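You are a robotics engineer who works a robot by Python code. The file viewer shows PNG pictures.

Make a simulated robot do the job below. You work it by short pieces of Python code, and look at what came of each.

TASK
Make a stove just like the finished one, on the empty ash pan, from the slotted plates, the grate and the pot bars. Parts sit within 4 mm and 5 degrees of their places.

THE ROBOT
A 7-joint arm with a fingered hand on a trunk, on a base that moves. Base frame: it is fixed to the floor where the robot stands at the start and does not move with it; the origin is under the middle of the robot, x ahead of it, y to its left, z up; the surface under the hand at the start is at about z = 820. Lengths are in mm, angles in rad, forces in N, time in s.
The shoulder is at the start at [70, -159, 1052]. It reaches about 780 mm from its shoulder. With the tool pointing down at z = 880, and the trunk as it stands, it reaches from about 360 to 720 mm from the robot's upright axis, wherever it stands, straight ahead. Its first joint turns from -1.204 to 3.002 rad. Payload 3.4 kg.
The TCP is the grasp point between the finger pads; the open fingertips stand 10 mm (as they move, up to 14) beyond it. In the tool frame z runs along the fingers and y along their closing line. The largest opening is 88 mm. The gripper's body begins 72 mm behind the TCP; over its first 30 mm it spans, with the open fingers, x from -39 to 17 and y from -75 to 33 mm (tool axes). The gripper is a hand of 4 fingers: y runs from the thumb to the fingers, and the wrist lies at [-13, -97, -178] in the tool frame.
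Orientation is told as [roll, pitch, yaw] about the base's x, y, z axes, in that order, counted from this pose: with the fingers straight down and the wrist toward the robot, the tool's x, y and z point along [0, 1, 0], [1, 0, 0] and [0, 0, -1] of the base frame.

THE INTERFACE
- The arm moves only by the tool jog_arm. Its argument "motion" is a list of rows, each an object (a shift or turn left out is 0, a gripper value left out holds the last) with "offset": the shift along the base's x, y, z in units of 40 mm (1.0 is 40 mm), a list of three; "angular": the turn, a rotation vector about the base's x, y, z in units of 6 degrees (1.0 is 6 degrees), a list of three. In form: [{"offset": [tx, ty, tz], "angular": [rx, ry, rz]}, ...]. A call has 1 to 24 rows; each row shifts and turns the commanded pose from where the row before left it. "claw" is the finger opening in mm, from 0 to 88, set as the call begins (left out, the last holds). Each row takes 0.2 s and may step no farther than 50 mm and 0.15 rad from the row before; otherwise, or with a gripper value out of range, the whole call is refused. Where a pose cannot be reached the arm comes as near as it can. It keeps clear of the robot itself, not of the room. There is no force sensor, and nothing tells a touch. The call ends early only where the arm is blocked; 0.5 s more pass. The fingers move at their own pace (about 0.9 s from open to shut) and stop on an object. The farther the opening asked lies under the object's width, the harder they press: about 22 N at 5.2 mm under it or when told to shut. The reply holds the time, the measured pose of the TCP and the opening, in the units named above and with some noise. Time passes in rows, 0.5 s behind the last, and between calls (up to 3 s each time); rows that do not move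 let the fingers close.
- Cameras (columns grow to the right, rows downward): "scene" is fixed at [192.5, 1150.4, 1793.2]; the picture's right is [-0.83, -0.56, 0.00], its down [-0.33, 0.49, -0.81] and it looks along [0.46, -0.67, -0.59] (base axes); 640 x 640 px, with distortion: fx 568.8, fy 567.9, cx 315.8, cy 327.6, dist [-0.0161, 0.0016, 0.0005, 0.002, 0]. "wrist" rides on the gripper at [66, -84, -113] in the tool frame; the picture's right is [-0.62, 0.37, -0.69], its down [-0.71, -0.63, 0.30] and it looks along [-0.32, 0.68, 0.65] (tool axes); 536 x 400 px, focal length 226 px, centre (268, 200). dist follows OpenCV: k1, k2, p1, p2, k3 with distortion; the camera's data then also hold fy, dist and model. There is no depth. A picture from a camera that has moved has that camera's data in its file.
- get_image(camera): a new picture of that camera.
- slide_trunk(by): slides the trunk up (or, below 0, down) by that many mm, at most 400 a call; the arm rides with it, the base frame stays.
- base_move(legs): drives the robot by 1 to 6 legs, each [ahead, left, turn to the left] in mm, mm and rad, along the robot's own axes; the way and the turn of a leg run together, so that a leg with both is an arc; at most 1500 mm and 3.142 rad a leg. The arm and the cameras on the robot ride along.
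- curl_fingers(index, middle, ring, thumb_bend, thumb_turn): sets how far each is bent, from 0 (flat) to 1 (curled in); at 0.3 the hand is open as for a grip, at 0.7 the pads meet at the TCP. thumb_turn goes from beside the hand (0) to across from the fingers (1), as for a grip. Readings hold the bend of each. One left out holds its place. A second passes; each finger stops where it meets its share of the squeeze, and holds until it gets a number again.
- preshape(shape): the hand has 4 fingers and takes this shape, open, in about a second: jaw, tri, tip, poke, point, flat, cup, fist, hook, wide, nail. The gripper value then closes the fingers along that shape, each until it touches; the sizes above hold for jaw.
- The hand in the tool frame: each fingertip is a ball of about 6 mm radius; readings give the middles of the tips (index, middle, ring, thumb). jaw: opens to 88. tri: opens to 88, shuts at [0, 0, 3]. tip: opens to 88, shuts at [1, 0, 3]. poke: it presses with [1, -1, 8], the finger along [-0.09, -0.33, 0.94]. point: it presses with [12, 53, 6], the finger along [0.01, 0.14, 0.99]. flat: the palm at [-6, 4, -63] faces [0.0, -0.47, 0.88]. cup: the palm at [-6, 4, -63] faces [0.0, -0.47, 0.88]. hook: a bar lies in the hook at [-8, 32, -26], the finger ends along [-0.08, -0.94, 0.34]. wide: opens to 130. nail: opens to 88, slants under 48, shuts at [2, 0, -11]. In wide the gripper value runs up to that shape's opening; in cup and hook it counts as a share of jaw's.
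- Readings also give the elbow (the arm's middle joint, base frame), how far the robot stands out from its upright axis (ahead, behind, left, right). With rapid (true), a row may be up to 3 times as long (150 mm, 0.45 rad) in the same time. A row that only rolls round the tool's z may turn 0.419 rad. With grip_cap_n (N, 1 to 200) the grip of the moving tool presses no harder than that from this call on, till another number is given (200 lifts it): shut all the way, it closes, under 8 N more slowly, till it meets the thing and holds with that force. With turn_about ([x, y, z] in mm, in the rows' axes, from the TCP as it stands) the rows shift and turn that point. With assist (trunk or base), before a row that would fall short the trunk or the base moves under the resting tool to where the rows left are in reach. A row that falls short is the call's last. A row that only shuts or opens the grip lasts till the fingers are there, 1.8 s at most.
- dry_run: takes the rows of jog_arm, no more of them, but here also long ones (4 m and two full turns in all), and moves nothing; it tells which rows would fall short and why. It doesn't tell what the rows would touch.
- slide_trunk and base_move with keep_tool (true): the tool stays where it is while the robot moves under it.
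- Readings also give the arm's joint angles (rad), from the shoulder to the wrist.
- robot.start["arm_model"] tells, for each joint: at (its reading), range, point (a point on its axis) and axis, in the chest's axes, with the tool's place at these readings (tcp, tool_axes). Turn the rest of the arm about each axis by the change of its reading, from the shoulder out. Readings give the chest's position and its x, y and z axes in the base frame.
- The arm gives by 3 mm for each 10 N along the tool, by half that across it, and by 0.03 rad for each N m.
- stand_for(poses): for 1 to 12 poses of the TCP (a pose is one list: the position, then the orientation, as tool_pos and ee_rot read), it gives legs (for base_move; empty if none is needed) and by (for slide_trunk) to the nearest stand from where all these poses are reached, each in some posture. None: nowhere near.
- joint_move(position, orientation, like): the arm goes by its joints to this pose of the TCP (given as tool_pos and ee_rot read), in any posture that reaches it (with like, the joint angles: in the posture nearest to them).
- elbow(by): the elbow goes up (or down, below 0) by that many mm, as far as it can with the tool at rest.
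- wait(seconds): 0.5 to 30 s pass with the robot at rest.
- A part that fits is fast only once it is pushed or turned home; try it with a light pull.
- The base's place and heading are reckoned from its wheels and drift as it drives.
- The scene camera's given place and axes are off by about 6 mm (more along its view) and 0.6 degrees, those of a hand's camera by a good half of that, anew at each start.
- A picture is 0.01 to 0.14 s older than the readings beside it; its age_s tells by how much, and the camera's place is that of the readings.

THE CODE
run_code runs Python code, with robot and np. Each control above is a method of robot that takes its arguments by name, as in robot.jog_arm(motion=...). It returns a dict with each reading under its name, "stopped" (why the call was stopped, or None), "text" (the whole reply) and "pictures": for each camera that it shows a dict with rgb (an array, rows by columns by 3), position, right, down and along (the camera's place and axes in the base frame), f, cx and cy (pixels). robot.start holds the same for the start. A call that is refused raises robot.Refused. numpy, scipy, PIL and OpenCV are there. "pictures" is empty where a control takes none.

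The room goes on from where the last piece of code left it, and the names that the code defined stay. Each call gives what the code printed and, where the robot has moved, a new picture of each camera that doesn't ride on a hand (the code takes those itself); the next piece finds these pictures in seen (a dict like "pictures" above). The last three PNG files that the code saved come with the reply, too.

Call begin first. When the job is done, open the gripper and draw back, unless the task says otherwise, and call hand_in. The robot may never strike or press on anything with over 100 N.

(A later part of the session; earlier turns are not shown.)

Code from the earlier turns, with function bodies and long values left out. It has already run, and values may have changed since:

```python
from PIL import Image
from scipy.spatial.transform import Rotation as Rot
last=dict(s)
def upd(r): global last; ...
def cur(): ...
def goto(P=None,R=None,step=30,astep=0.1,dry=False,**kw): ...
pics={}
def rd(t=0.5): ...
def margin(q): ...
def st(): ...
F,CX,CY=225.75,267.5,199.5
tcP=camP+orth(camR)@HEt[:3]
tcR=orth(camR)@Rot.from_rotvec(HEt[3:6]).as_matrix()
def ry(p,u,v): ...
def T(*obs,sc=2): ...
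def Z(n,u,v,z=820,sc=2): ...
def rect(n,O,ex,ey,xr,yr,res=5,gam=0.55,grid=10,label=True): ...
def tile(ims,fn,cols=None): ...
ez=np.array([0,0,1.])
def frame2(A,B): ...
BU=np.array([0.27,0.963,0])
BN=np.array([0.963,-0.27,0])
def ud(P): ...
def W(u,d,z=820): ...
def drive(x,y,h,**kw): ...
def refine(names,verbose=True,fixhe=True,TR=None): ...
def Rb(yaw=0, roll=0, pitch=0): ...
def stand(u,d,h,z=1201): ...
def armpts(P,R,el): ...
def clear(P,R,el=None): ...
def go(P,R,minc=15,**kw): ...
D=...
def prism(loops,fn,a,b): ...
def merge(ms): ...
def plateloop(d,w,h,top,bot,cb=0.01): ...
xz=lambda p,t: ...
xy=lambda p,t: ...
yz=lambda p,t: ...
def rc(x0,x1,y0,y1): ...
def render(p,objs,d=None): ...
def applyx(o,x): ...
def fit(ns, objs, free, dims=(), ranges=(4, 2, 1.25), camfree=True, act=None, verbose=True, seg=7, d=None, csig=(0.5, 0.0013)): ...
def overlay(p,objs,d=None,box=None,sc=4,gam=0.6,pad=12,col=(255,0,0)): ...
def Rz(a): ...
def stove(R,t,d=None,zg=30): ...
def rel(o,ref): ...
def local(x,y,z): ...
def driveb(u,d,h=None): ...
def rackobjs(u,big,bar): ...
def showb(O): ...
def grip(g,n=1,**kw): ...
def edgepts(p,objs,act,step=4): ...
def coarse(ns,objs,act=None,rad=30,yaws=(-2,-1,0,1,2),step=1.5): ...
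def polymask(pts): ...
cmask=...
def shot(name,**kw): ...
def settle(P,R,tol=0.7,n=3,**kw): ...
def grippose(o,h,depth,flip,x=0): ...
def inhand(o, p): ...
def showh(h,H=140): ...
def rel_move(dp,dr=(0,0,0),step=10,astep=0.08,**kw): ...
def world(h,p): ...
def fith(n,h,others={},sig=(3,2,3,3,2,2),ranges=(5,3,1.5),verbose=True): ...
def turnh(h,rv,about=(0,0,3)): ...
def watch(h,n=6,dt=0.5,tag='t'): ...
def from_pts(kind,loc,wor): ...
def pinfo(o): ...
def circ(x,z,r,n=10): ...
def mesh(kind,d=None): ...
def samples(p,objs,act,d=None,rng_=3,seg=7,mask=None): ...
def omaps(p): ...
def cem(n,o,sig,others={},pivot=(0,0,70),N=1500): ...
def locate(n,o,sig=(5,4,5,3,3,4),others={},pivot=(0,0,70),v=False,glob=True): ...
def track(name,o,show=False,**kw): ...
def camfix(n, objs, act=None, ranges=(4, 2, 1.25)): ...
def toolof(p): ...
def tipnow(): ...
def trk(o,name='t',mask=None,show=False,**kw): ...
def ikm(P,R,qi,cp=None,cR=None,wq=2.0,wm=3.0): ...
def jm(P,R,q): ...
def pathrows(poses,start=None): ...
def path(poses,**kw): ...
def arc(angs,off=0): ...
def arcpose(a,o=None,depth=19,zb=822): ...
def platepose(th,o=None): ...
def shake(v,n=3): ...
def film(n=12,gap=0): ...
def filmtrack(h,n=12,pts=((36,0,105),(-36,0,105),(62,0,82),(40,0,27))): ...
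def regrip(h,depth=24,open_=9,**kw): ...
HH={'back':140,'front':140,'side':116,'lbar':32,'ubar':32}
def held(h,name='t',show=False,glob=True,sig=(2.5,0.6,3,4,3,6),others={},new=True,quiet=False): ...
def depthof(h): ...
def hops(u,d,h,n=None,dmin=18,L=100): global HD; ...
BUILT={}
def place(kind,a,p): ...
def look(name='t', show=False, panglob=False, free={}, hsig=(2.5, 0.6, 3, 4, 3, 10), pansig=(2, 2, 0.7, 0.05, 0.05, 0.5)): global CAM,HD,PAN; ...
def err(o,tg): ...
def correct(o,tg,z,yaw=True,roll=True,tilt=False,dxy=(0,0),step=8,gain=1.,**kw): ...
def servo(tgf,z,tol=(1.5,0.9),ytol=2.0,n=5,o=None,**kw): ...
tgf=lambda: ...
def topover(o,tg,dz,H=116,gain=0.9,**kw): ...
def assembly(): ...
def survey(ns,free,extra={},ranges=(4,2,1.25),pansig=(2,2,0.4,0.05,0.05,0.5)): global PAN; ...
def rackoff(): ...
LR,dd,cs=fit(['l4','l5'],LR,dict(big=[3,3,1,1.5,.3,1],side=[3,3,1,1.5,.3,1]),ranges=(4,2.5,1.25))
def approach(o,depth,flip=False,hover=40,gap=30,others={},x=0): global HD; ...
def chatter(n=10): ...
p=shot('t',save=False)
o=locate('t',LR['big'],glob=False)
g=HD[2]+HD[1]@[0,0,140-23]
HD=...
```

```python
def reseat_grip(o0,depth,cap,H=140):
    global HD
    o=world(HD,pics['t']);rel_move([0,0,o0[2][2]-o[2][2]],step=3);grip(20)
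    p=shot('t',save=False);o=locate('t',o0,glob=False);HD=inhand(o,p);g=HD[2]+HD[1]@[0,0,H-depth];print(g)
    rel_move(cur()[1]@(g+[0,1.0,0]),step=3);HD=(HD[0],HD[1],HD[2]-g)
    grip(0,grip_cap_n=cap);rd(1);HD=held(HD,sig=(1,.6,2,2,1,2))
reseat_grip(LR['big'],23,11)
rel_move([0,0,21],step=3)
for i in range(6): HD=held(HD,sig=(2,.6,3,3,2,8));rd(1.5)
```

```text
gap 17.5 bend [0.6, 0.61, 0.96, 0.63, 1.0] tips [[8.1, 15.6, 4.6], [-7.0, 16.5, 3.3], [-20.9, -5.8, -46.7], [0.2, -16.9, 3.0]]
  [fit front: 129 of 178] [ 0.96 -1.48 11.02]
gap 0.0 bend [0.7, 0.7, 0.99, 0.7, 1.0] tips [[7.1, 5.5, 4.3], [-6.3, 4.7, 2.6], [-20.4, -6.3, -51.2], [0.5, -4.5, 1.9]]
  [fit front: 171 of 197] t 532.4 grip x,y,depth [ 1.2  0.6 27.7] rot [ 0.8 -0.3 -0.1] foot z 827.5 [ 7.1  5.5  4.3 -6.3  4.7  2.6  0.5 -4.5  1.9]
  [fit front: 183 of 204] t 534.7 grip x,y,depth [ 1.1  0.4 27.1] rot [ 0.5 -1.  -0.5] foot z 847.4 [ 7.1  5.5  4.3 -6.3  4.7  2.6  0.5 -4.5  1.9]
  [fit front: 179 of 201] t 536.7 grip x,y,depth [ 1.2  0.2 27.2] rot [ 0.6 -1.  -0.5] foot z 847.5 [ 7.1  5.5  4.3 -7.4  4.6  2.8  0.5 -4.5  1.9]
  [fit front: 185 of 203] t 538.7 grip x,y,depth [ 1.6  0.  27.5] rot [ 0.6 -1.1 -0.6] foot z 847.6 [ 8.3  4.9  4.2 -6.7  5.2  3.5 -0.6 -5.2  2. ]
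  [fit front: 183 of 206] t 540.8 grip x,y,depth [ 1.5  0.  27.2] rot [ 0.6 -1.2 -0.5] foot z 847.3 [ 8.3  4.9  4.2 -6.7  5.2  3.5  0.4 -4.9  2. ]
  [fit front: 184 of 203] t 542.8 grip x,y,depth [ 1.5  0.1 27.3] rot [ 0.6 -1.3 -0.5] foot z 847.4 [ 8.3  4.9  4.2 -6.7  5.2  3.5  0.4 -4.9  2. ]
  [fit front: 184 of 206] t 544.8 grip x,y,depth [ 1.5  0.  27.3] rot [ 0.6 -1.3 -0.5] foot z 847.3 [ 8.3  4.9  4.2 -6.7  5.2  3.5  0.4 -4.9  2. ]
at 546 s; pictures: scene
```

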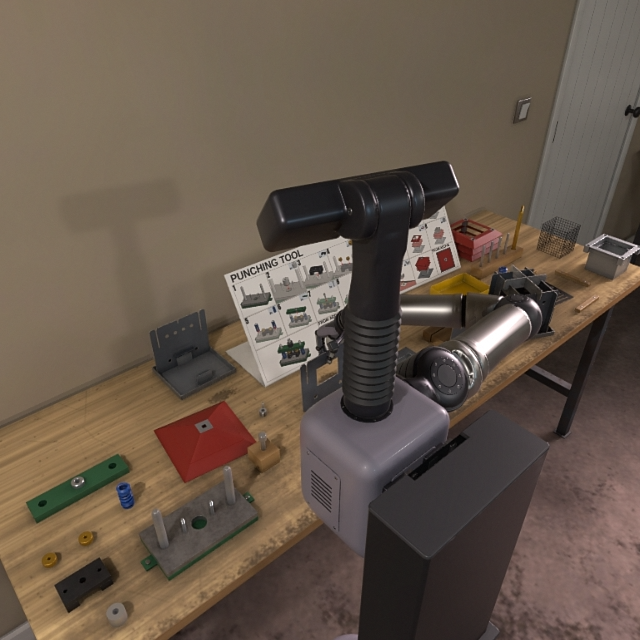

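```python
rel_move([0,0,7],step=3)
for i in range(3): HD=held(HD,sig=(2,.6,3,3,2,8));rd(1.5)
```

```text
[fit front: 173 of 190] t 547.7 grip x,y,depth [ 1.3  0.5 26.8] rot [ 1.3  0.6 -5.3] foot z 854.5 [ 8.   4.3  2.9 -7.1  6.   2.9  0.4 -4.9  2. ]
  [fit front: 178 of 198] t 549.7 grip x,y,depth [ 1.2  0.3 26.7] rot [ 0.9  0.5 -4. ] foot z 854.2 [ 8.   4.3  2.9 -7.1  6.   2.9  0.4 -4.9  2. ]
  [fit front: 177 of 196] t 551.7 grip x,y,depth [ 1.4  0.2 26.7] rot [ 0.9  0.6 -4.5] foot z 854.3 [ 8.   4.3  2.9 -8.7  5.7  3.1  0.4 -4.9  2. ]
at 553 s; pictures: scene
```

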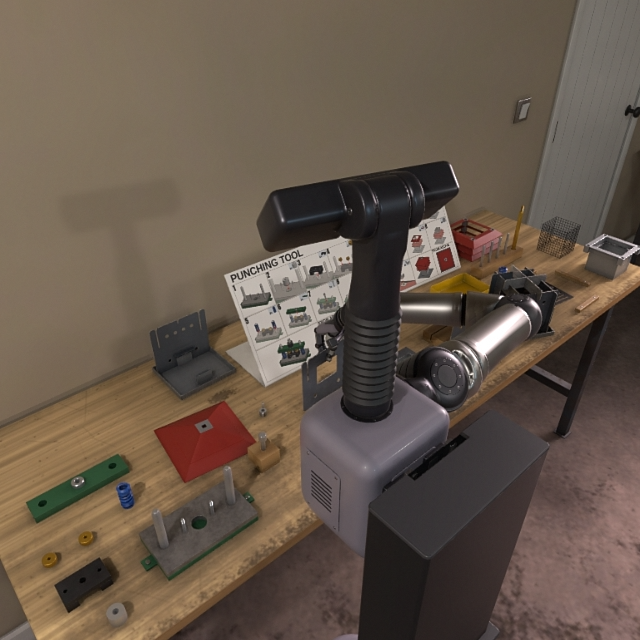

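```python
def smooth(dp,dr=(0,0,0),vmax=16,amax=0.05,**kw):
    dp=np.array(dp,float);dr=np.radians(np.array(dr,float));n=int(np.ceil(max(np.linalg.norm(dp)/vmax,np.linalg.norm(dr)/amax)*1.35))+2
    assert n<=24,n
    w=np.minimum(1,np.minimum(np.arange(n)+1,n-np.arange(n))/(0.3*n+0.5));w/=w.sum()
    rows=[dict(offset=list(map(float,dp*k/40)),angular=list(map(float,dr*k/np.radians(6)))) for k in w]
    t=robot.dry_run(motion=rows)['text']
    if 'every row' not in t: raise Exception(t)
    return upd(robot.jog_arm(motion=rows,**kw))
def check(dmin=18,**kw):
    global HD
    HD=held(HD,sig=(2,.6,3,3,2,9),quiet=True,**kw);print('      tool',ud(cur()[0]),cur()[0][2],'q',last['joint angles'],clear(*cur(),last['elbow']))
    if depthof(HD)<dmin: raise Exception('slipping')
def to(u,d,z,dr=(0,0,0),**kw): return smooth(W(u,d,z)-cur()[0],dr,**kw)
to(480,250,1035);check()
to(672,290,1035);check()
to(665,520,1030);check()
o=world(HD,pics['t']);O=coarse(['t'],dict(assembly(),h=o),act=['pan','back'],rad=15,yaws=(-1,0,1),step=1);PAN=O['pan']
overlay('t',dict(assembly(),h=o),sc=3).save('a.png')
```

```text
[fit front: 185 of 201] t 555.6 grip x,y,depth [ 1.6 -0.1 27. ] rot [ 1.1 -1.5 -2.2] foot z 917.4 
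      tool [478.84 249.29] 1035.2 q [2.375, 1.595, 0.829, 2.197, 1.211, 1.131, -2.447] {'card': 197, 'wall': 378, 'bench': 205}
  [fit front: 182 of 199] t 560.7 grip x,y,depth [ 1.5 -0.1 26.6] rot [ 0.8 -0.6 -3.4] foot z 917.8 
      tool [671.92 291.85] 1035.0 q [2.15, 0.827, 0.974, 2.15, 1.166, 1.079, -1.698] {'card': 184, 'wall': 335, 'bench': 205}
  [fit front: 167 of 188] t 566.7 grip x,y,depth [ 1.4 -0.1 26.3] rot [ 0.7 -0.9 -4.2] foot z 912.9 
      tool [666.18 517.72] 1031.1 q [1.768, 0.3, 1.14, 0.843, 1.604, 0.883, -2.506] {'card': 65, 'wall': 110, 'bench': 201}
coarse [-1.  1.  0.] 0 score 241.0 next 193.0
at 567 s; pictures: scene, a.png
```

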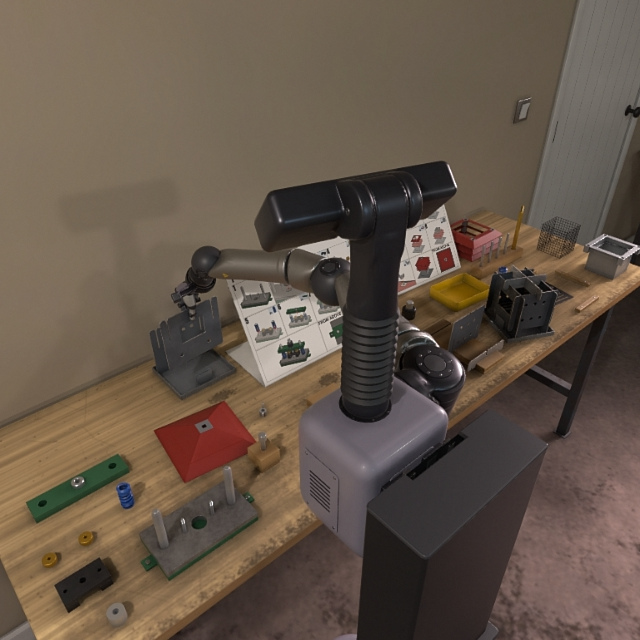

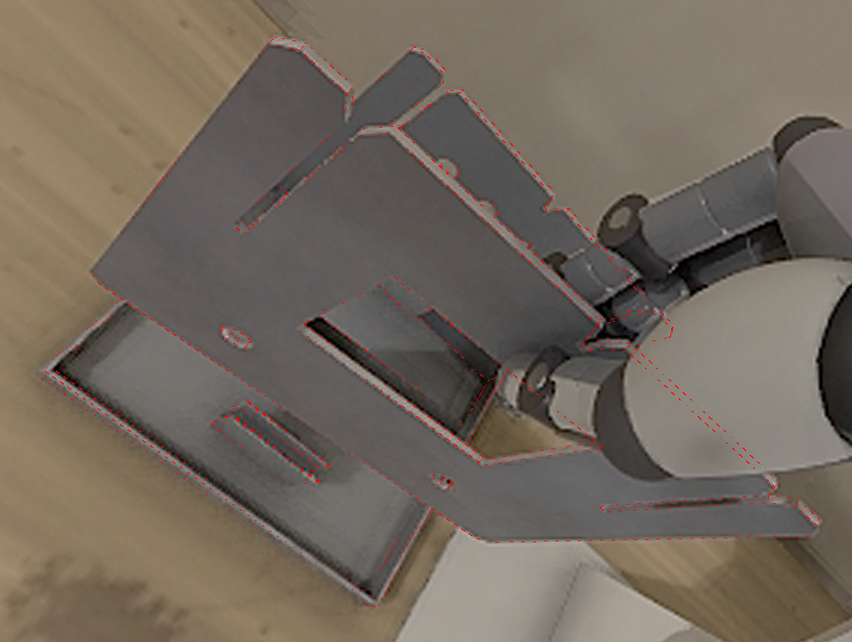

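```python
def servo(tgf,z,tol=(1.5,0.9),ytol=2.0,n=5,o=None,rtol=1.2,**kw):
    for i in range(n):
        if o is None: o,O=look(**kw)
        t,r=err(o,tgf())
        if abs(t[0])<tol[0] and abs(t[1])<tol[1] and abs(r[2])<ytol and abs(t[2]-z)<3 and abs(r[1])<rtol: return True,o
        correct(o,tgf(),z,quiet=True);o=None
    return False,None
def correct(o,tg,z,yaw=True,roll=True,tilt=False,dxy=(0,0),step=6,gain=1.,quiet=False,**kw):
    t=tg[1].T@(o[2]-tg[2]);r=np.degrees(Rot.from_matrix(tg[1].T@o[1]).as_rotvec())
    rv=-tg[1]@np.radians(r*[tilt,roll,yaw])*gain;Q=Rot.from_rotvec(rv).as_matrix();P=toolof(pics['t'])[0]
    foot=P+Q@(o[2]-P);dp=tg[2]+tg[1]@[dxy[0],dxy[1],z]-foot
    return rel_move(dp,np.degrees(rv),step=step,astep=0.025,**kw)
tgf=lambda: place('front',0,[0,-50,2])
o,O=look();err(o,tgf());correct(o,tgf(),50)
ok,o=servo(tgf,33);print(ok)
if ok:
    t,r=err(o,tgf());rel_move(tgf()[1]@[-t[0]*0.5,-t[1]*0.5,-(t[2]-20)],step=4)
    o,O=look();err(o,tgf());overlay('t',O,sc=3).save('a.png')
```

```text
[fit front: 177 of 197] t 567.2 grip x,y,depth [ 1.4 -0.  26.4] rot [ 0.6 -0.8 -4.2] foot z 912.9 
      vs target: foot [-14.   -7.1  92.1] tilt,roll,yaw [-1.5 -0.5  3.8]
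  [fit front: 162 of 196] t 569.8 grip x,y,depth [ 1.4 -0.1 26.2] rot [ 0.8 -1.  -4.2] foot z 870.6 
      vs target: foot [ 0.1 -1.4 49.4] tilt,roll,yaw [-2.1 -0.3  0.2]
  [fit front: 172 of 195] t 571.4 grip x,y,depth [ 1.4 -0.2 26.3] rot [ 0.6 -1.4 -3.8] foot z 852.5 
      vs target: foot [ 2.4  0.9 30.3] tilt,roll,yaw [-1.8 -0.4 -0.6]
  [fit front: 185 of 200] t 572.4 grip x,y,depth [ 1.7 -0.4 26.7] rot [ 0.8 -2.1 -3.2] foot z 854.6 
      vs target: foot [ 1.  -0.1 33.7] tilt,roll,yaw [-2.1 -0.9 -0.7]
True
      vs target: foot [ 1.  -0.1 33.7] tilt,roll,yaw [-2.1 -0.9 -0.7]
  [fit front: 181 of 202] t 574.0 grip x,y,depth [ 1.7 -0.4 26.7] rot [ 0.5 -2.1 -3.2] foot z 843.0 
      vs target: foot [ 2.1  0.2 20.8] tilt,roll,yaw [-1.8 -0.9 -0.7]
at 574 s; pictures: scene, a.png
```

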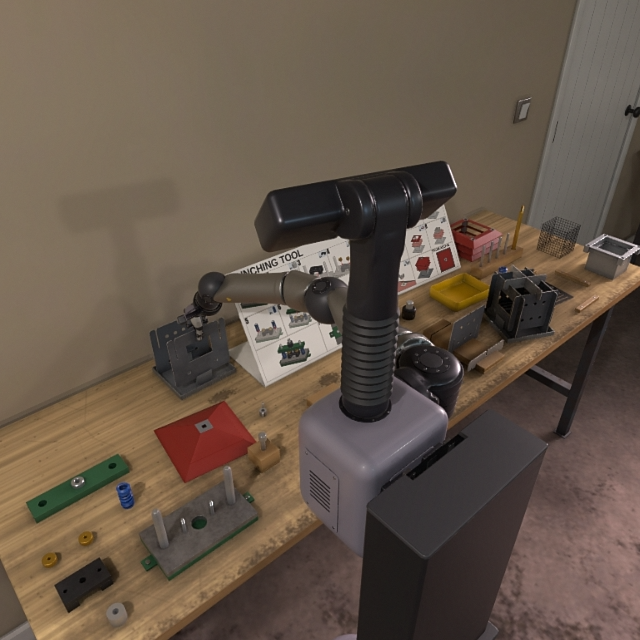

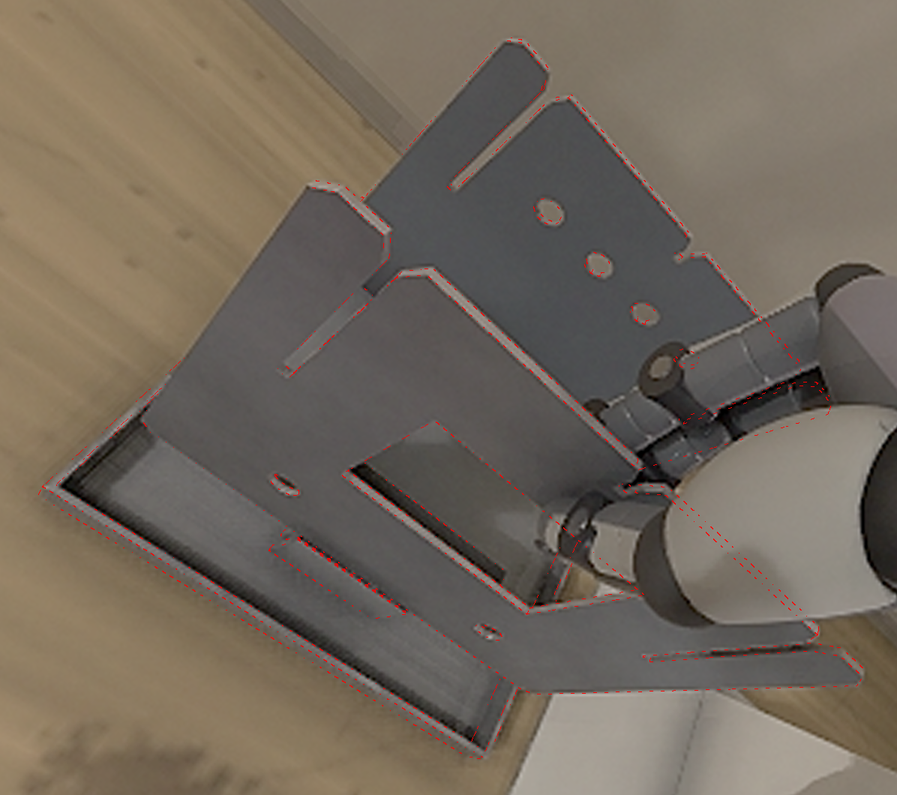

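```python
def guide(o,tg,z,H=114,gx=1.0,roll=True):
    # foot is held sideways by the slot: centre it lengthwise, level it, put the grip point over the foot
    t=tg[1].T@(o[2]-tg[2]);r=np.degrees(Rot.from_matrix(tg[1].T@o[1]).as_rotvec());P=toolof(pics['t'])[0]
    e=tg[1].T@(o[2]+o[1][:,2]*H-tg[2]);rv=-tg[1][:,1]*np.radians(r[1])*roll;Q=Rot.from_rotvec(rv).as_matrix()
    f=tg[1].T@(P+Q@(o[2]-P)-tg[2]);return rel_move(tg[1]@[-f[0]*gx,-e[1]*0.85,z-f[2]],np.degrees(rv),step=2.5,astep=0.01)
for i in range(3):
    guide(o,tgf(),14.5);o,O=look();t,r=err(o,tgf())
    if abs(t[0])<0.8 and abs(r[1])<0.6 and abs(r[0])<1: break
guide(o,tgf(),6);o,O=look();t,r=err(o,tgf())
```

```text
[fit front: 169 of 176] t 575.5 grip x,y,depth [ 1.7 -0.4 26.7] rot [-1.3 -2.4 -3.4] foot z 837.4 
      vs target: foot [-0.8 -0.  15.4] tilt,roll,yaw [ 0.  -0.3 -0.4]
  [fit front: 172 of 181] t 576.6 grip x,y,depth [ 1.9 -0.3 25.6] rot [-0.9 -2.5 -3.8] foot z 835.4 
      vs target: foot [-0.7 -0.2 14.1] tilt,roll,yaw [-0.2  0.1 -0.1]
  [fit front: 167 of 178] t 578.3 grip x,y,depth [ 1.6 -0.  25.7] rot [-1.1 -2.1 -4.5] foot z 827.4 
      vs target: foot [0.2 0.1 5.9] tilt,roll,yaw [0.2 0.5 0.7]
at 578 s; pictures: scene
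```

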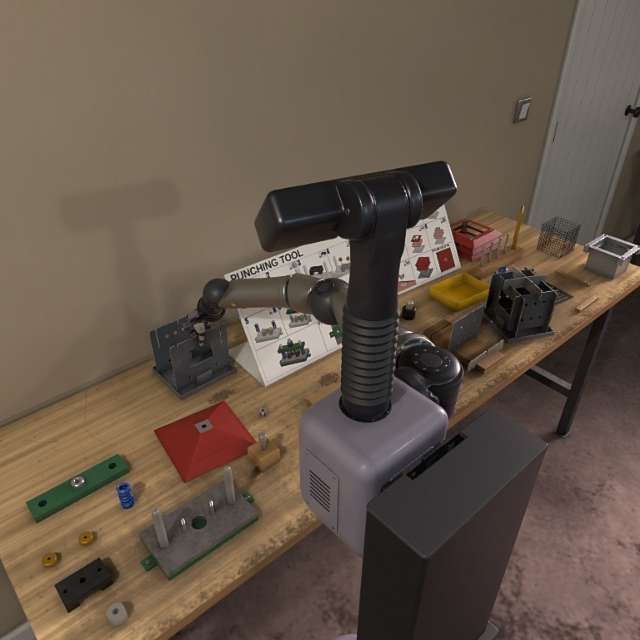

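```python
guide(o,tgf(),-0.6);o,O=look();t,r=err(o,tgf())
assert t[2]<1.5
grip(22);rel_move([0,0,50],step=8);BUILT['front']=('front',Rz(0),np.array([0,-50,2.]))
grip(40,grip_cap_n=200);shot('c1',save=False);rel_move(-BN*40+BU*30+ez*20,step=15);shot('c2',save=False)
pf=[1,0.7,0.7,2,0.5,1]
O,cs=survey(['c1','c2'],dict(back=pf,front=pf))
overlay(cs[1],O,sc=3).save('a.png')
```

```text
[fit front: 157 of 173] t 579.9 grip x,y,depth [ 1.6  0.  25.8] rot [-1.1 -2.4 -4.5] foot z 821.0 
      vs target: foot [-0.7  0.  -0.3] tilt,roll,yaw [-0.2 -0.2  0.7]
gap 20.9 bend [0.6, 0.61, 0.95, 0.61, 1.0] tips [[8.7, 17.0, 3.3], [-8.2, 17.7, 3.1], [-21.2, -5.5, -47.3], [-0.1, -18.0, 2.9]]
gap 38.8 bend [0.52, 0.52, 0.95, 0.53, 1.0] tips [[7.2, 25.6, 2.8], [-7.2, 25.5, 3.4], [-21.2, -5.5, -47.3], [-0.4, -25.8, 2.8]]
pan [1123.68  361.59  819.37] [651.6  572.47] -106.47
   back foot [ 0.2 49.8  2.3] top [ -0.4  49.9 142.3] rpy [  0.    0.2 179.5]
   front foot [ -0.8 -50.    2.2] top [ -1.3 -50.1 142.2] rpy [ 0.1 -0.2  0.6]
at 586 s; pictures: scene, a.png
```

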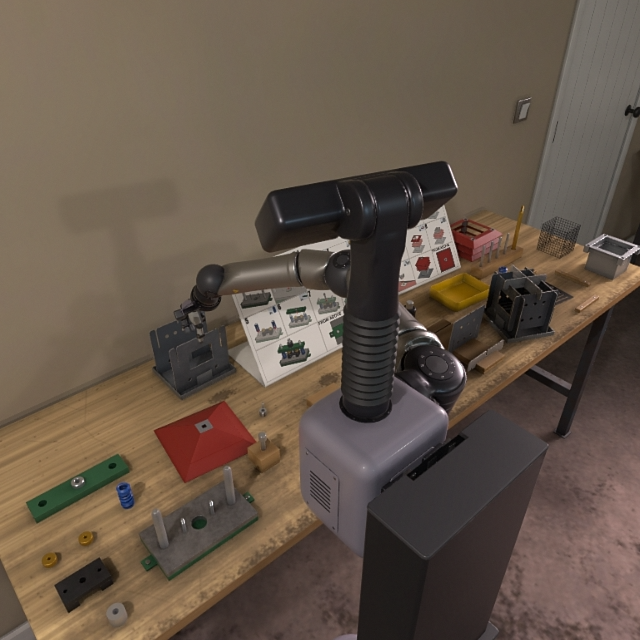

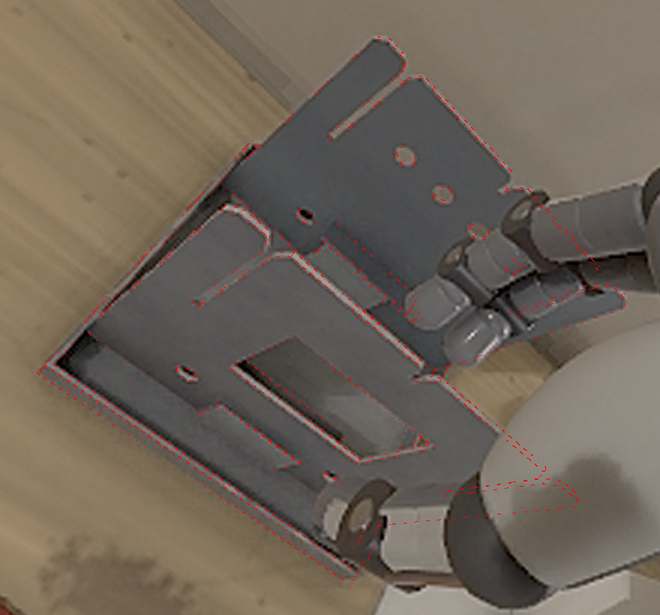

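```python
go(W(640,440,1060),Rb(-10));shot('c3',save=False);go(W(620,400,1140),Rb(-10));shot('c4',save=False)
def intool(u,v,x):
    d=tcR@[(u/2-CX)/F,(v/2-CY)/F,1];return tcP+d*(x-tcP[0])/d[0]
print('PIP',intool(567,412,13),'MCP',intool(688,350,12),'DIP',intool(517,458,12))
tile([Image.fromarray(pics[n]['rgb']).resize((804,600),Image.LANCZOS) for n in('c3','c4')],'a.png')
for S in[(870,-60,10),(850,-80,20)]:
    cp,cR=stand(*S);print(S)
    for k,(P,R) in dict(lo=(W(590,572,938),Rb(-90)),hi=(W(590,572,1065),Rb(-90)),pre=(W(700,420,1070),Rb(-90)),gr=(W(652,572,880),Rb(-90)),left=(W(714,572,938),Rb(-90)),lefthi=(W(714,572,1065),Rb(-90))).items():
        q,e,el=ikm(P,R,[1.9,0.6,0.6,1.0,1.7,1.3,-1.1],cp,cR);print('  ',k,q,round(e,1),round(margin(q),2),ud(el),el[2].round())
```

```text
at [ 993.9  388.3 1061. ] [ -0.17  -0.11 -25.38] err [-0.62 -2.02 -1.  ] [ 0.2   0.03 -0.28] gap 38.9
   clear {'card': 68, 'wall': 190, 'bench': 231} q [2.032, 0.564, 1.004, 1.456, 1.398, 0.977, -2.002]
at [ 949.7  376.5 1138.9] [  0.06   0.11 -25.78] err [-0.34  1.32  1.1 ] [-0.1  -0.08  0.12] gap 38.9
   clear {'card': 124, 'wall': 229, 'bench': 309} q [2.227, 0.7, 1.037, 1.604, 1.501, 1.126, -2.077]
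PIP [ 13.    15.02 -29.89] MCP [ 12.    23.87 -68.11] DIP [ 12.     1.58 -14.14]
(870, -60, 10)
   lo [ 1.83  0.56  0.57  0.98  1.68  1.32 -1.05] 0.0 0.69 [636.52 299.25] 1242.0
   hi [ 2.14  0.51  0.42  1.02  1.84  1.44 -1.2 ] 0.0 0.56 [640.57 278.66] 1314.0
   pre [ 2.53  0.55  0.44  1.89  1.88  1.52 -0.61] 0.1 0.43 [622.46 218.16] 1389.0
   gr [ 1.66  0.4   0.61  0.86  1.71  1.3  -0.95] 0.0 0.71 [680.3  313.37] 1202.0
   left [ 1.8   0.3   0.6   0.93  1.81  1.42 -0.91] 0.0 0.59 [708.26 314.03] 1240.0
   lefthi [ 2.11  0.21  0.37  0.98  2.09  1.49 -1.07] 0.1 0.52 [722.24 290.72] 1321.0
(850, -80, 20)
   lo [ 1.88  0.73  0.51  1.01  1.67  1.32 -1.03] 0.0 0.69 [632.68 301.31] 1244.0
   hi [ 2.22  0.67  0.3   1.05  1.83  1.45 -1.18] 0.0 0.56 [636.69 279.96] 1317.0
   pre [ 2.64  0.64  0.27  1.91  1.88  1.52 -0.6 ] 0.1 0.33 [619.96 220.71] 1389.0
   gr [ 1.69  0.58  0.57  0.9   1.72  1.29 -0.93] 0.0 0.72 [678.23 316.57] 1207.0
   left [ 1.83  0.47  0.55  0.96  1.8   1.42 -0.89] 0.0 0.59 [705.28 316.88] 1243.0
   lefthi [ 2.15  0.37  0.28  1.01  2.08  1.49 -1.06] 0.1 0.52 [719.24 292.65] 1324.0
at 591 s; pictures: scene, a.png
```

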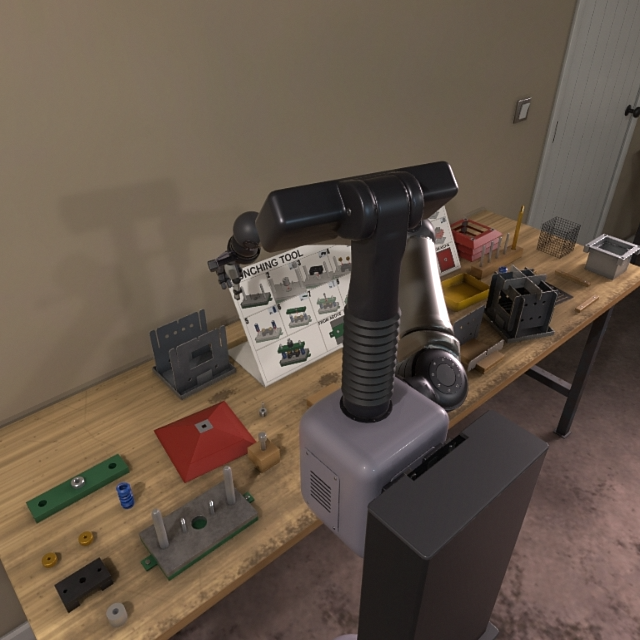

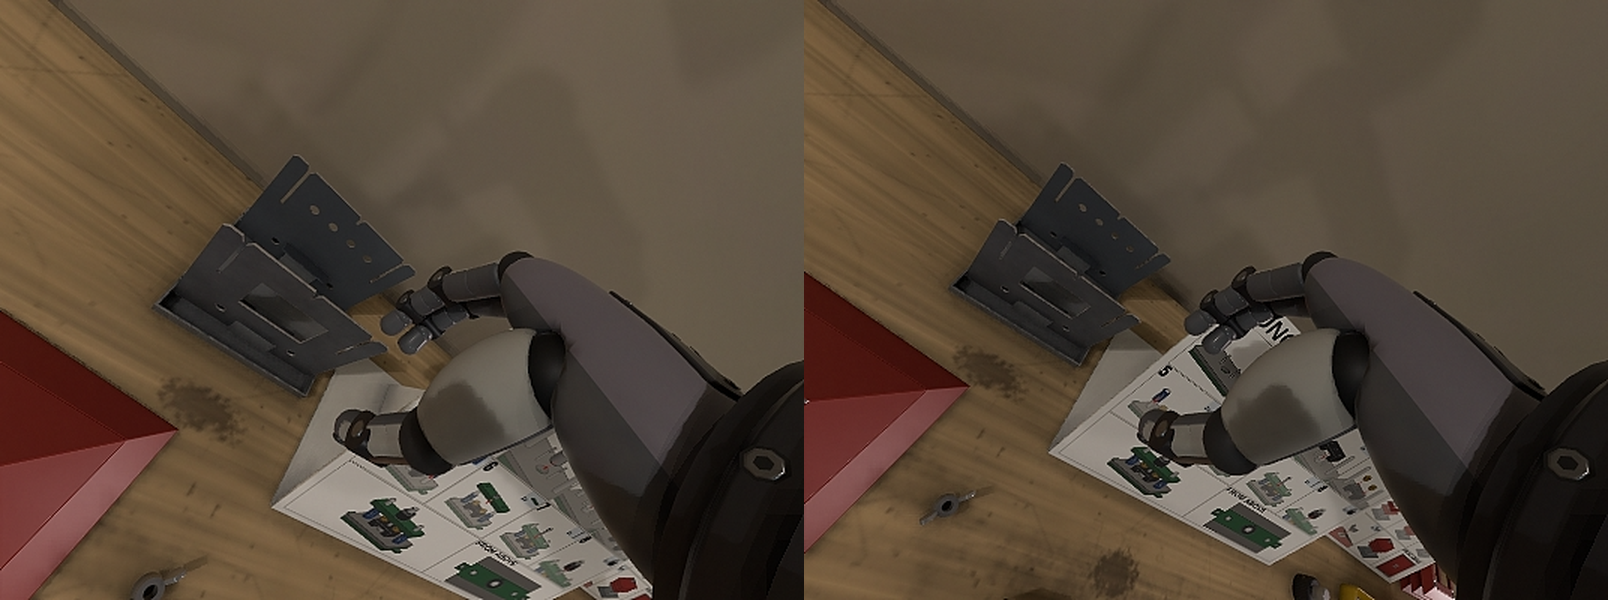

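```python
def inpan(P,pan=None): pan=pan or PAN;return pan[1].T@(np.array(P)-pan[2])
X,e=T(('c3',272,508),('c4',245,453),sc=1.5);print(inpan(X),e)
pics['c0']['mask']=cmask
O=coarse(['c0'],dict(pan=PAN),rad=20);pc=fit(['c0'],O,dict(pan=[3,3,.5,.05,.05,1]),camfree=False,verbose=False)[0]['pan']
print('card top corner',inpan(Z('c0',701,565,1085),pc),'bottom',inpan(Z('c0',377,738,820),pc))
go(W(500,300,1060),Rb(0));go(W(480,185,1010),Rb(0));shot('l6',save=False)
go(W(465,190,985),Rb(0));shot('l7',save=False)
S0=dict(side=LR['side'],bar=LR['bar'])
S1,dd,cs=fit(['l5','l6','l7'],S0,dict(side=[3,3,1,1.5,.3,1]),dims=('sh0','sh1','shx','Sh','Sw','Ss'),ranges=(4,2.5,1.25));showb(S1)
overlay(cs[-1],S1,dd,sc=3).save('a.png')
```

```text
[ 104.9  -175.46    5.92] [1.1, 0.9]
coarse [ 5.5 -2.   0. ] 0 score 310.0 next 295.0
card top corner [112.48 -24.66 265.49] bottom [ 105.74 -172.89    0.62]
at [ 820.3  290.5 1061.1] [  0.23  -0.23 -15.58] err [ 0.36 -1.24 -1.1 ] [-0.16  0.28 -0.08] gap 38.9
   clear {'card': 166, 'wall': 329, 'bench': 231} q [2.311, 1.356, 0.894, 2.049, 1.3, 1.037, -2.393]
at [ 704.4  298.8 1009. ] [ -0.06   0.06 -15.76] err [0.11 2.25 1.  ] [ 0.04 -0.07  0.09] gap 38.9
   clear {'card': 243, 'wall': 442, 'bench': 179} q [2.293, 1.941, 0.913, 2.433, 1.093, 1.223, -2.567]
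at [706.1 286.2 985.1] [ -0.06   0.17 -15.76] err [-0.82 -0.95 -0.1 ] [ 0.01 -0.18  0.09] gap 38.9
   clear {'card': 228, 'wall': 437, 'bench': 155} q [2.262, 1.944, 0.855, 2.377, 1.044, 1.136, -2.599]
n [81, 104, 118] med 0.11 inl 0.95
   side d [ 0.89  0.77 -0.05  0.23 -0.11  0.02] sd [0.47 0.39 0.94 0.1  0.16 0.06]
   {'sh0': (27.69, 0.73), 'sh1': (80.2, 0.82), 'shx': (28.44, 0.55), 'Sh': (115.43, 0.89), 'Sw': (69.02, 0.35), 'Ss': (50.84, 0.26)}
side [477.27 167.45] 826.9 [ 2.66 -0.03 -1.15]
bar [479.44  90.7 ] 826.8 [-0.8   0.12 -1.02]
at 596 s; pictures: scene, a.png
```

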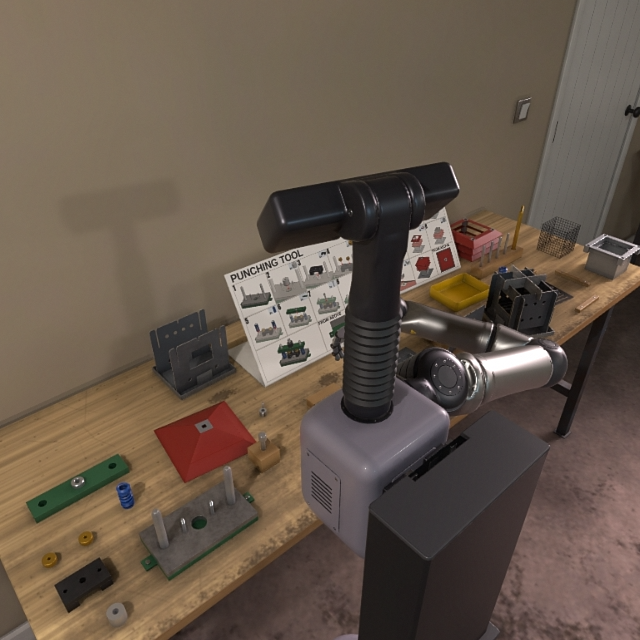

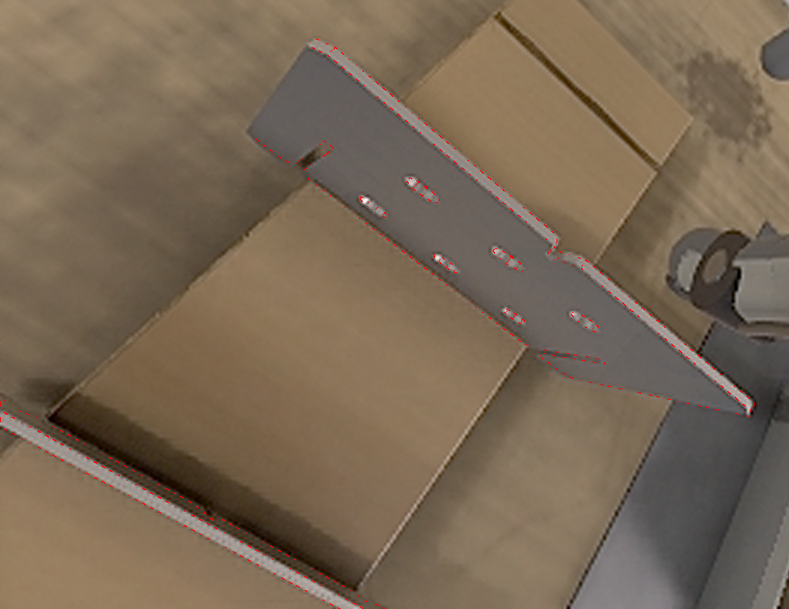

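```python
D.update(sh0=30,sh1=81)
SL=S1['side']
o=approach(SL,20,gap=24)
grip(0,grip_cap_n=11);rd(1);HD=held(HD,sig=(1,.6,2,2,1,2))
rel_move([0,0,10],step=3);HD=held(HD,sig=(2,.6,4,3,2,3))
rel_move([0,0,18],step=3);HD=held(HD,sig=(2,.6,3,3,2,8));rd(2);HD=held(HD,sig=(2,.6,3,3,2,8))
o=world(HD,pics['t']);sg=-np.sign((pics['t']['C']-o[2])@o[1][:,1])
tile([rect('t',o[2]-sg*o[1][:,1],o[1][:,0],o[1][:,2],(-75,75),(-10,125),res=6,grid=10)],'a.png')
```

```text
gap 22.2 bend [0.6, 0.6, 0.95, 0.6, 1.0] tips [[7.0, 16.6, 3.4], [-7.6, 16.9, 2.9], [-21.0, -6.6, -46.9], [0.0, -17.1, 1.9]]
at [678.7 305.  974.2] [ -0.17  -2.64 -16.5 ] err [ 1.52  0.12 -1.43] [ 0.12 -0.07 -0.3 ] gap 22.6
   clear {'card': 254, 'wall': 471, 'bench': 143} q [2.189, 2.117, 0.867, 2.513, 0.922, 1.121, -2.604]
at [681.3 306.1 927.1] [ -0.23  -2.64 -17.07] err [ 0.96 -1.63 -0.28] [ 0.18 -0.08  0.28] gap 22.6
  [fit side: 73 of 90] grip point in tool [-0.66  0.36  2.66]
  [fit side: 78 of 92] grip point in tool [ 0.51 -0.71 -0.05]
gap 0.0 bend [0.68, 0.71, 0.96, 0.7, 1.0] tips [[8.0, 4.9, 4.5], [-7.0, 5.3, 1.8], [-20.7, -5.7, -47.9], [0.0, -6.0, 2.7]]
  [fit side: 102 of 130] t 604.9 grip x,y,depth [ 0.7 -0.1 23.2] rot [-0.6 -0.1 -0.2] foot z 828.4 [ 8.6  3.   3.4 -7.4  3.3  2.   0.  -6.   2.7]
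  [fit side: 103 of 147] t 606.7 grip x,y,depth [ 0.2  0.  21.8] rot [ 0.4  0.5 -0.6] foot z 837.3 [ 8.6  3.   3.4 -6.8  4.1  2.4  1.  -6.   1.8]
  [fit side: 119 of 162] t 608.8 grip x,y,depth [ 0.4 -0.1 22.2] rot [  4.3   3.2 -10.4] foot z 855.1 [ 9.   2.   3.1 -7.   6.1  2.8  0.3 -6.3  2.1]
  [fit side: 116 of 160] t 611.3 grip x,y,depth [ 0.2  0.5 22.7] rot [  3.6   2.6 -12.3] foot z 854.8 [ 8.6  0.6  2.6 -6.4  5.2  3.3  1.2 -5.6  3.5]
at 611 s; pictures: scene, a.png
```

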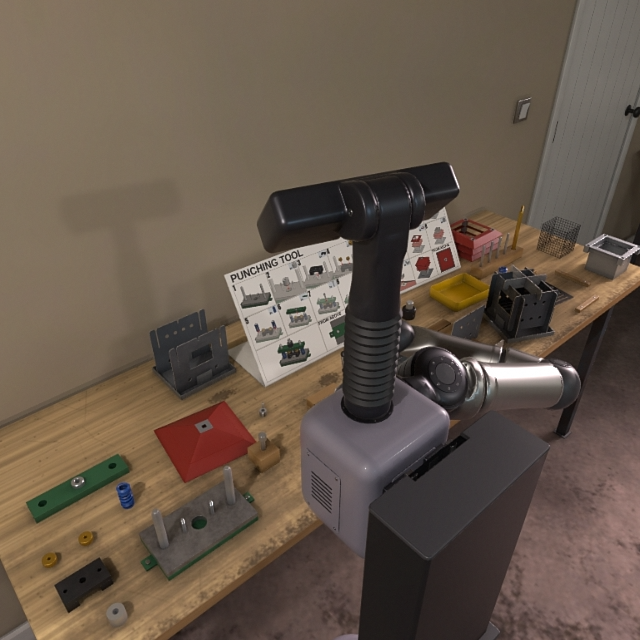

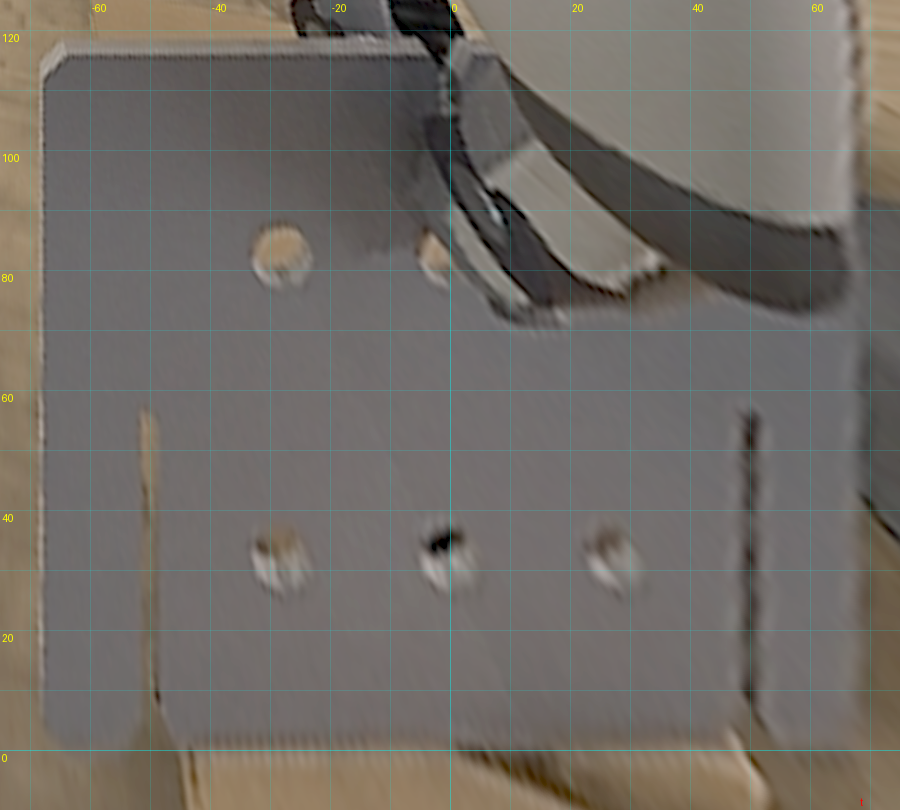

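```python
D.update(sh0=32,sh1=82)
def check(dmin=16,**kw):
    global HD
    HD=held(HD,sig=(2,.6,3,3,2,9),quiet=True,**kw);print('      tool',ud(cur()[0]),cur()[0][2],'q',last['joint angles'],clear(*cur(),last['elbow']))
    if depthof(HD)<dmin: raise Exception('slipping')
def turnto(R): return np.degrees(Rot.from_matrix(R@cur()[1].T).as_rotvec())
to(490,230,1020,turnto(Rb(0)));check()
to(640,290,1070,turnto(Rb(-40)));check()
smooth([0,0,0],turnto(Rb(-100)),amax=0.07);check()
hops(870,-60,10,n=2,dmin=16);st()
```

```text
[fit side: 130 of 153] t 615.0 grip x,y,depth [-0.4  0.  21.8] rot [  3.1   2.8 -12.2] foot z 921.8 
      tool [489.67 232.33] 1019.9 q [2.323, 1.681, 0.853, 2.293, 1.138, 1.126, -2.438] {'card': 207, 'wall': 396, 'bench': 190}
  [fit side: 123 of 141] t 620.0 grip x,y,depth [ 0.8  1.  22.9] rot [  2.6   2.6 -12.4] foot z 972.2 
      tool [639.27 288.75] 1069.1 q [2.208, 0.707, 1.011, 2.08, 1.326, 1.487, -1.159] {'card': 197, 'wall': 354, 'bench': 239}
  [fit side: 137 of 153] t 626.0 grip x,y,depth [ 0.1  0.2 21.3] rot [ 3.5  0.8 -7.6] foot z 972.0 
      tool [640.21 288.39] 1070.2 q [2.201, 0.346, 0.873, 1.625, 1.911, 1.754, -0.44] {'card': 217, 'wall': 294, 'bench': 240}
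  [fit side: 147 of 156] t 628.2 grip x,y,depth [ 0.4 -0.3 21.8] rot [ 4.9  0.3 -4. ] foot z 973.0 
      tool [733.4  366.65] base [ 823.66 -115.38]
  [fit side: 141 of 153] t 630.1 grip x,y,depth [ 0.6 -0.3 21.7] rot [ 5.4  0.5 -5.4] foot z 973.3 
      tool [825.47 428.29] base [871.24 -64.21]
q [2.201, 0.346, 0.873, 1.625, 1.911, 1.754, -0.44] elbow [842.5, 476.3, 1347.7] chest [570.4, 741.2, 1204.6] base [570.0, 744.9, -0.112]
at 630 s; pictures: scene
```

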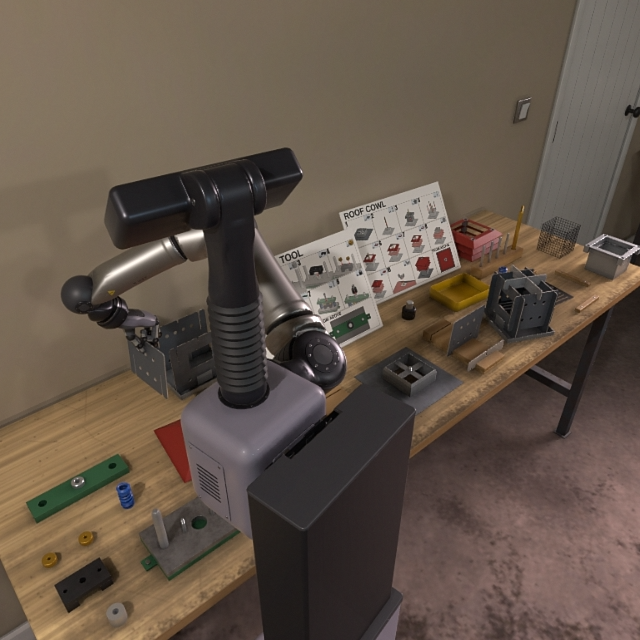

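```python
to(670,570,1080,turnto(Rb(-95)));check()
o=world(HD,pics['t']);O=coarse(['t'],dict(assembly(),h=o),act=['pan','back','front'],rad=15,yaws=(-1,0,1),step=1);PAN=O['pan']
def look(name='t',show=False,hsig=(2.5,0.6,3,4,3,9),ranges=(4,2,1.25),v=True):
    # held part and the whole assembly (as one rigid body) in one picture: the camera pose is fitted to the assembly
    global HD
    p=shot(name,save=show);A=assembly()
    if HD[0]=='grate': HD=heldg(HD,name,A)
    else: HD=held(HD,name,new=False,sig=hsig,others=A,quiet=True)
    objs=dict(A,h=world(HD,p))
    O,dd,cs=fit([name],objs,{'pan':[1e-3]*6},act=list(A),ranges=ranges,verbose=False,csig=(2.0,0.003),seg=5)
    if v: print('      cam shift',(cs[0]['C']-p['C']).round(1),end='')
    p['C'],p['R']=cs[0]['C'],cs[0]['R'];o=world(HD,p);return o,dict(A,h=o)
o,O=look();print(Rot.from_matrix(PAN[1].T@o[1]).as_euler('xyz',degrees=True),inpan(o[2]))
overlay('t',O,sc=3).save('a.png')
```

```text
[fit side: 129 of 146] t 635.2 grip x,y,depth [ 0.7 -0.1 21.9] rot [ 5.2 -0.8 -4.9] foot z 982.8 
      tool [670.12 570.32] 1079.8 q [2.016, 0.414, 0.735, 0.92, 1.731, 1.695, -1.045] {'card': 59, 'wall': 20, 'bench': 250}
coarse [1. 0. 0.] 0 score 464.0 next 348.0
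  [fit side: 129 of 145] t 635.7 grip x,y,depth [ 0.7  0.1 21.9] rot [ 4.7 -0.6 -5.2] foot z 982.8 
      cam shift [ 0.   0.1 -0.1][ -4.49  -0.49 -88.72] [-26.7   -3.09 163.23]
at 636 s; pictures: scene, a.png
```

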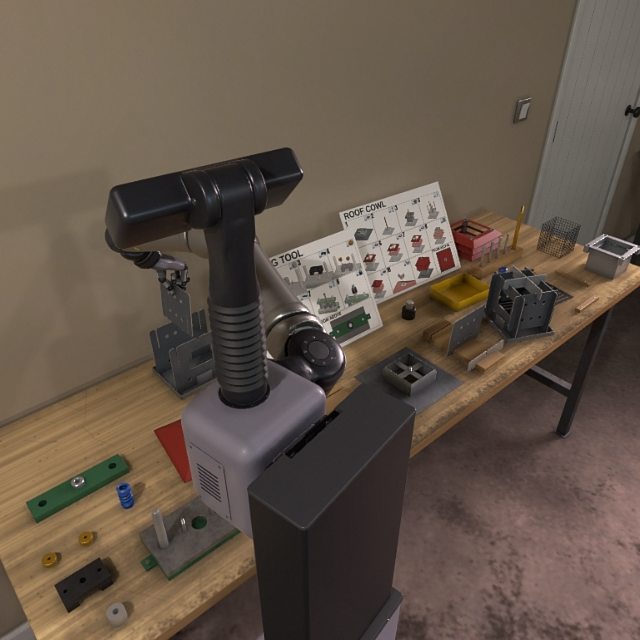

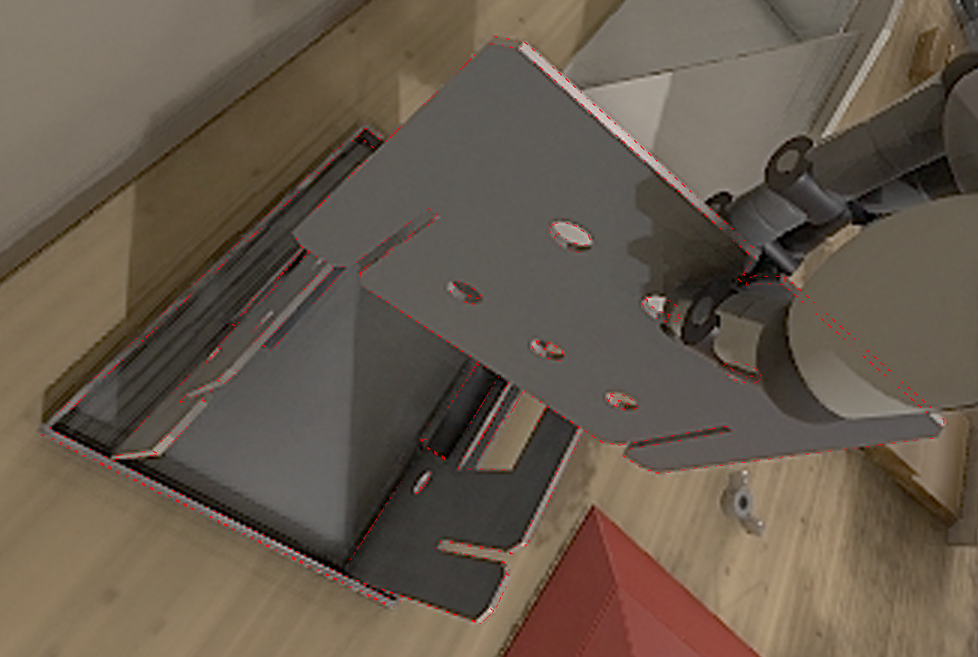

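```python
def sidetarget(sx):
    pts=[]
    for k in('back','front'):
        kk,R,t=BUILT[k];c=[t+R@[s_*62,0,135] for s_ in(-1,1)];pts.append(max(c,key=lambda p:p[0]*sx))
    c=(pts[0]+pts[1])/2;v=pts[1]-pts[0];return place('side',np.degrees(np.arctan2(v[1],v[0])),[c[0],c[1],26])
tgf=lambda: sidetarget(1)
def knuckle():
    P,R=toolof(pics['t']);return np.array([inpan(P+R@[x,33,-68]) for x in(15,-30)]).round(0).ravel()
t,r=err(o,tgf());correct(o,tgf(),134,tilt=True,gain=1.2,dxy=(0,-45));o,O=look();t,r=err(o,tgf());print(knuckle(),np.degrees(last['ee_rot']))
```

```text
vs target: foot [  3.9 -87.9 137.2] tilt,roll,yaw [-4.5 -0.6  1.8]
  [fit side: 145 of 153] t 637.8 grip x,y,depth [ 0.5 -0.  21.6] rot [ 6.5 -0.8 -5.2] foot z 979.5 
      cam shift [ 0.5  1.1 -0.7]      vs target: foot [  0.2 -47.8 133.7] tilt,roll,yaw [-0.9  0.  -0.2]
[ 43.  10. 328.  38. -34. 327.] [   0.92   -5.16 -112.64]
at 638 s; pictures: scene
```

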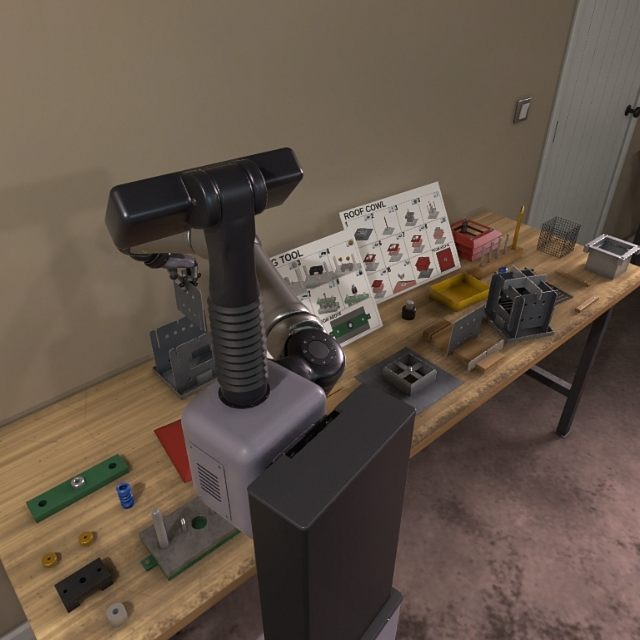

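```python
correct(o,tgf(),125,dxy=(0,-3))
ok,o=servo(tgf,122,tol=(1.2,1.2),ytol=1.3,n=6);print(ok,knuckle())
if ok:
    t,r=err(o,tgf());rel_move(tgf()[1]@[-t[0]*0.5,-t[1]*0.5,-(t[2]-107)],step=3)
    o,O=look();err(o,tgf())
overlay('t',dict(assembly(),h=world(HD,pics['t'])),sc=3).save('a.png')
```

```text
[fit side: 137 of 151] t 640.2 grip x,y,depth [ 0.6  0.  21.7] rot [ 6.  -0.8 -5.2] foot z 971.3 
      cam shift [-0.2  0.4  0.1]      vs target: foot [ -0.9  -2.  126.1] tilt,roll,yaw [-0.6 -0.  -0.2]
  [fit side: 144 of 156] t 641.5 grip x,y,depth [ 1.   0.5 21.9] rot [ 5. -1. -5.] foot z 965.5 
      cam shift [-0.4  0.9  0.7]      vs target: foot [  0.4   2.4 120.8] tilt,roll,yaw [ 0.4 -0.3 -0.5]
  [fit side: 132 of 140] t 642.7 grip x,y,depth [ 0.6  0.6 21.7] rot [ 3.2 -2.1 -6.7] foot z 967.7 
      cam shift [-0.4 -0.2 -0.5]      vs target: foot [  1.4   2.9 121.7] tilt,roll,yaw [ 2.4 -1.2  1.6]
  [fit side: 126 of 136] t 644.2 grip x,y,depth [ 0.6  0.5 21.5] rot [ 3.3 -2.2 -6.6] foot z 967.6 
      cam shift [-1.   0.3 -0. ]      vs target: foot [ -0.4  -0.8 122.2] tilt,roll,yaw [2.2 0.  0.4]
True [ 85.   8. 317.  80. -37. 315.]
      vs target: foot [ -0.4  -0.8 122.2] tilt,roll,yaw [2.2 0.  0.4]
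  [fit side: 126 of 143] t 646.6 grip x,y,depth [ 0.7 -0.1 20.7] rot [ 1.7 -0.5 -8.5] foot z 952.1 
      cam shift [-0.  -0.4  1.2]      vs target: foot [ -1.5   2.1 107.9] tilt,roll,yaw [3.9 1.5 2.2]
at 647 s; pictures: scene, a.png
```

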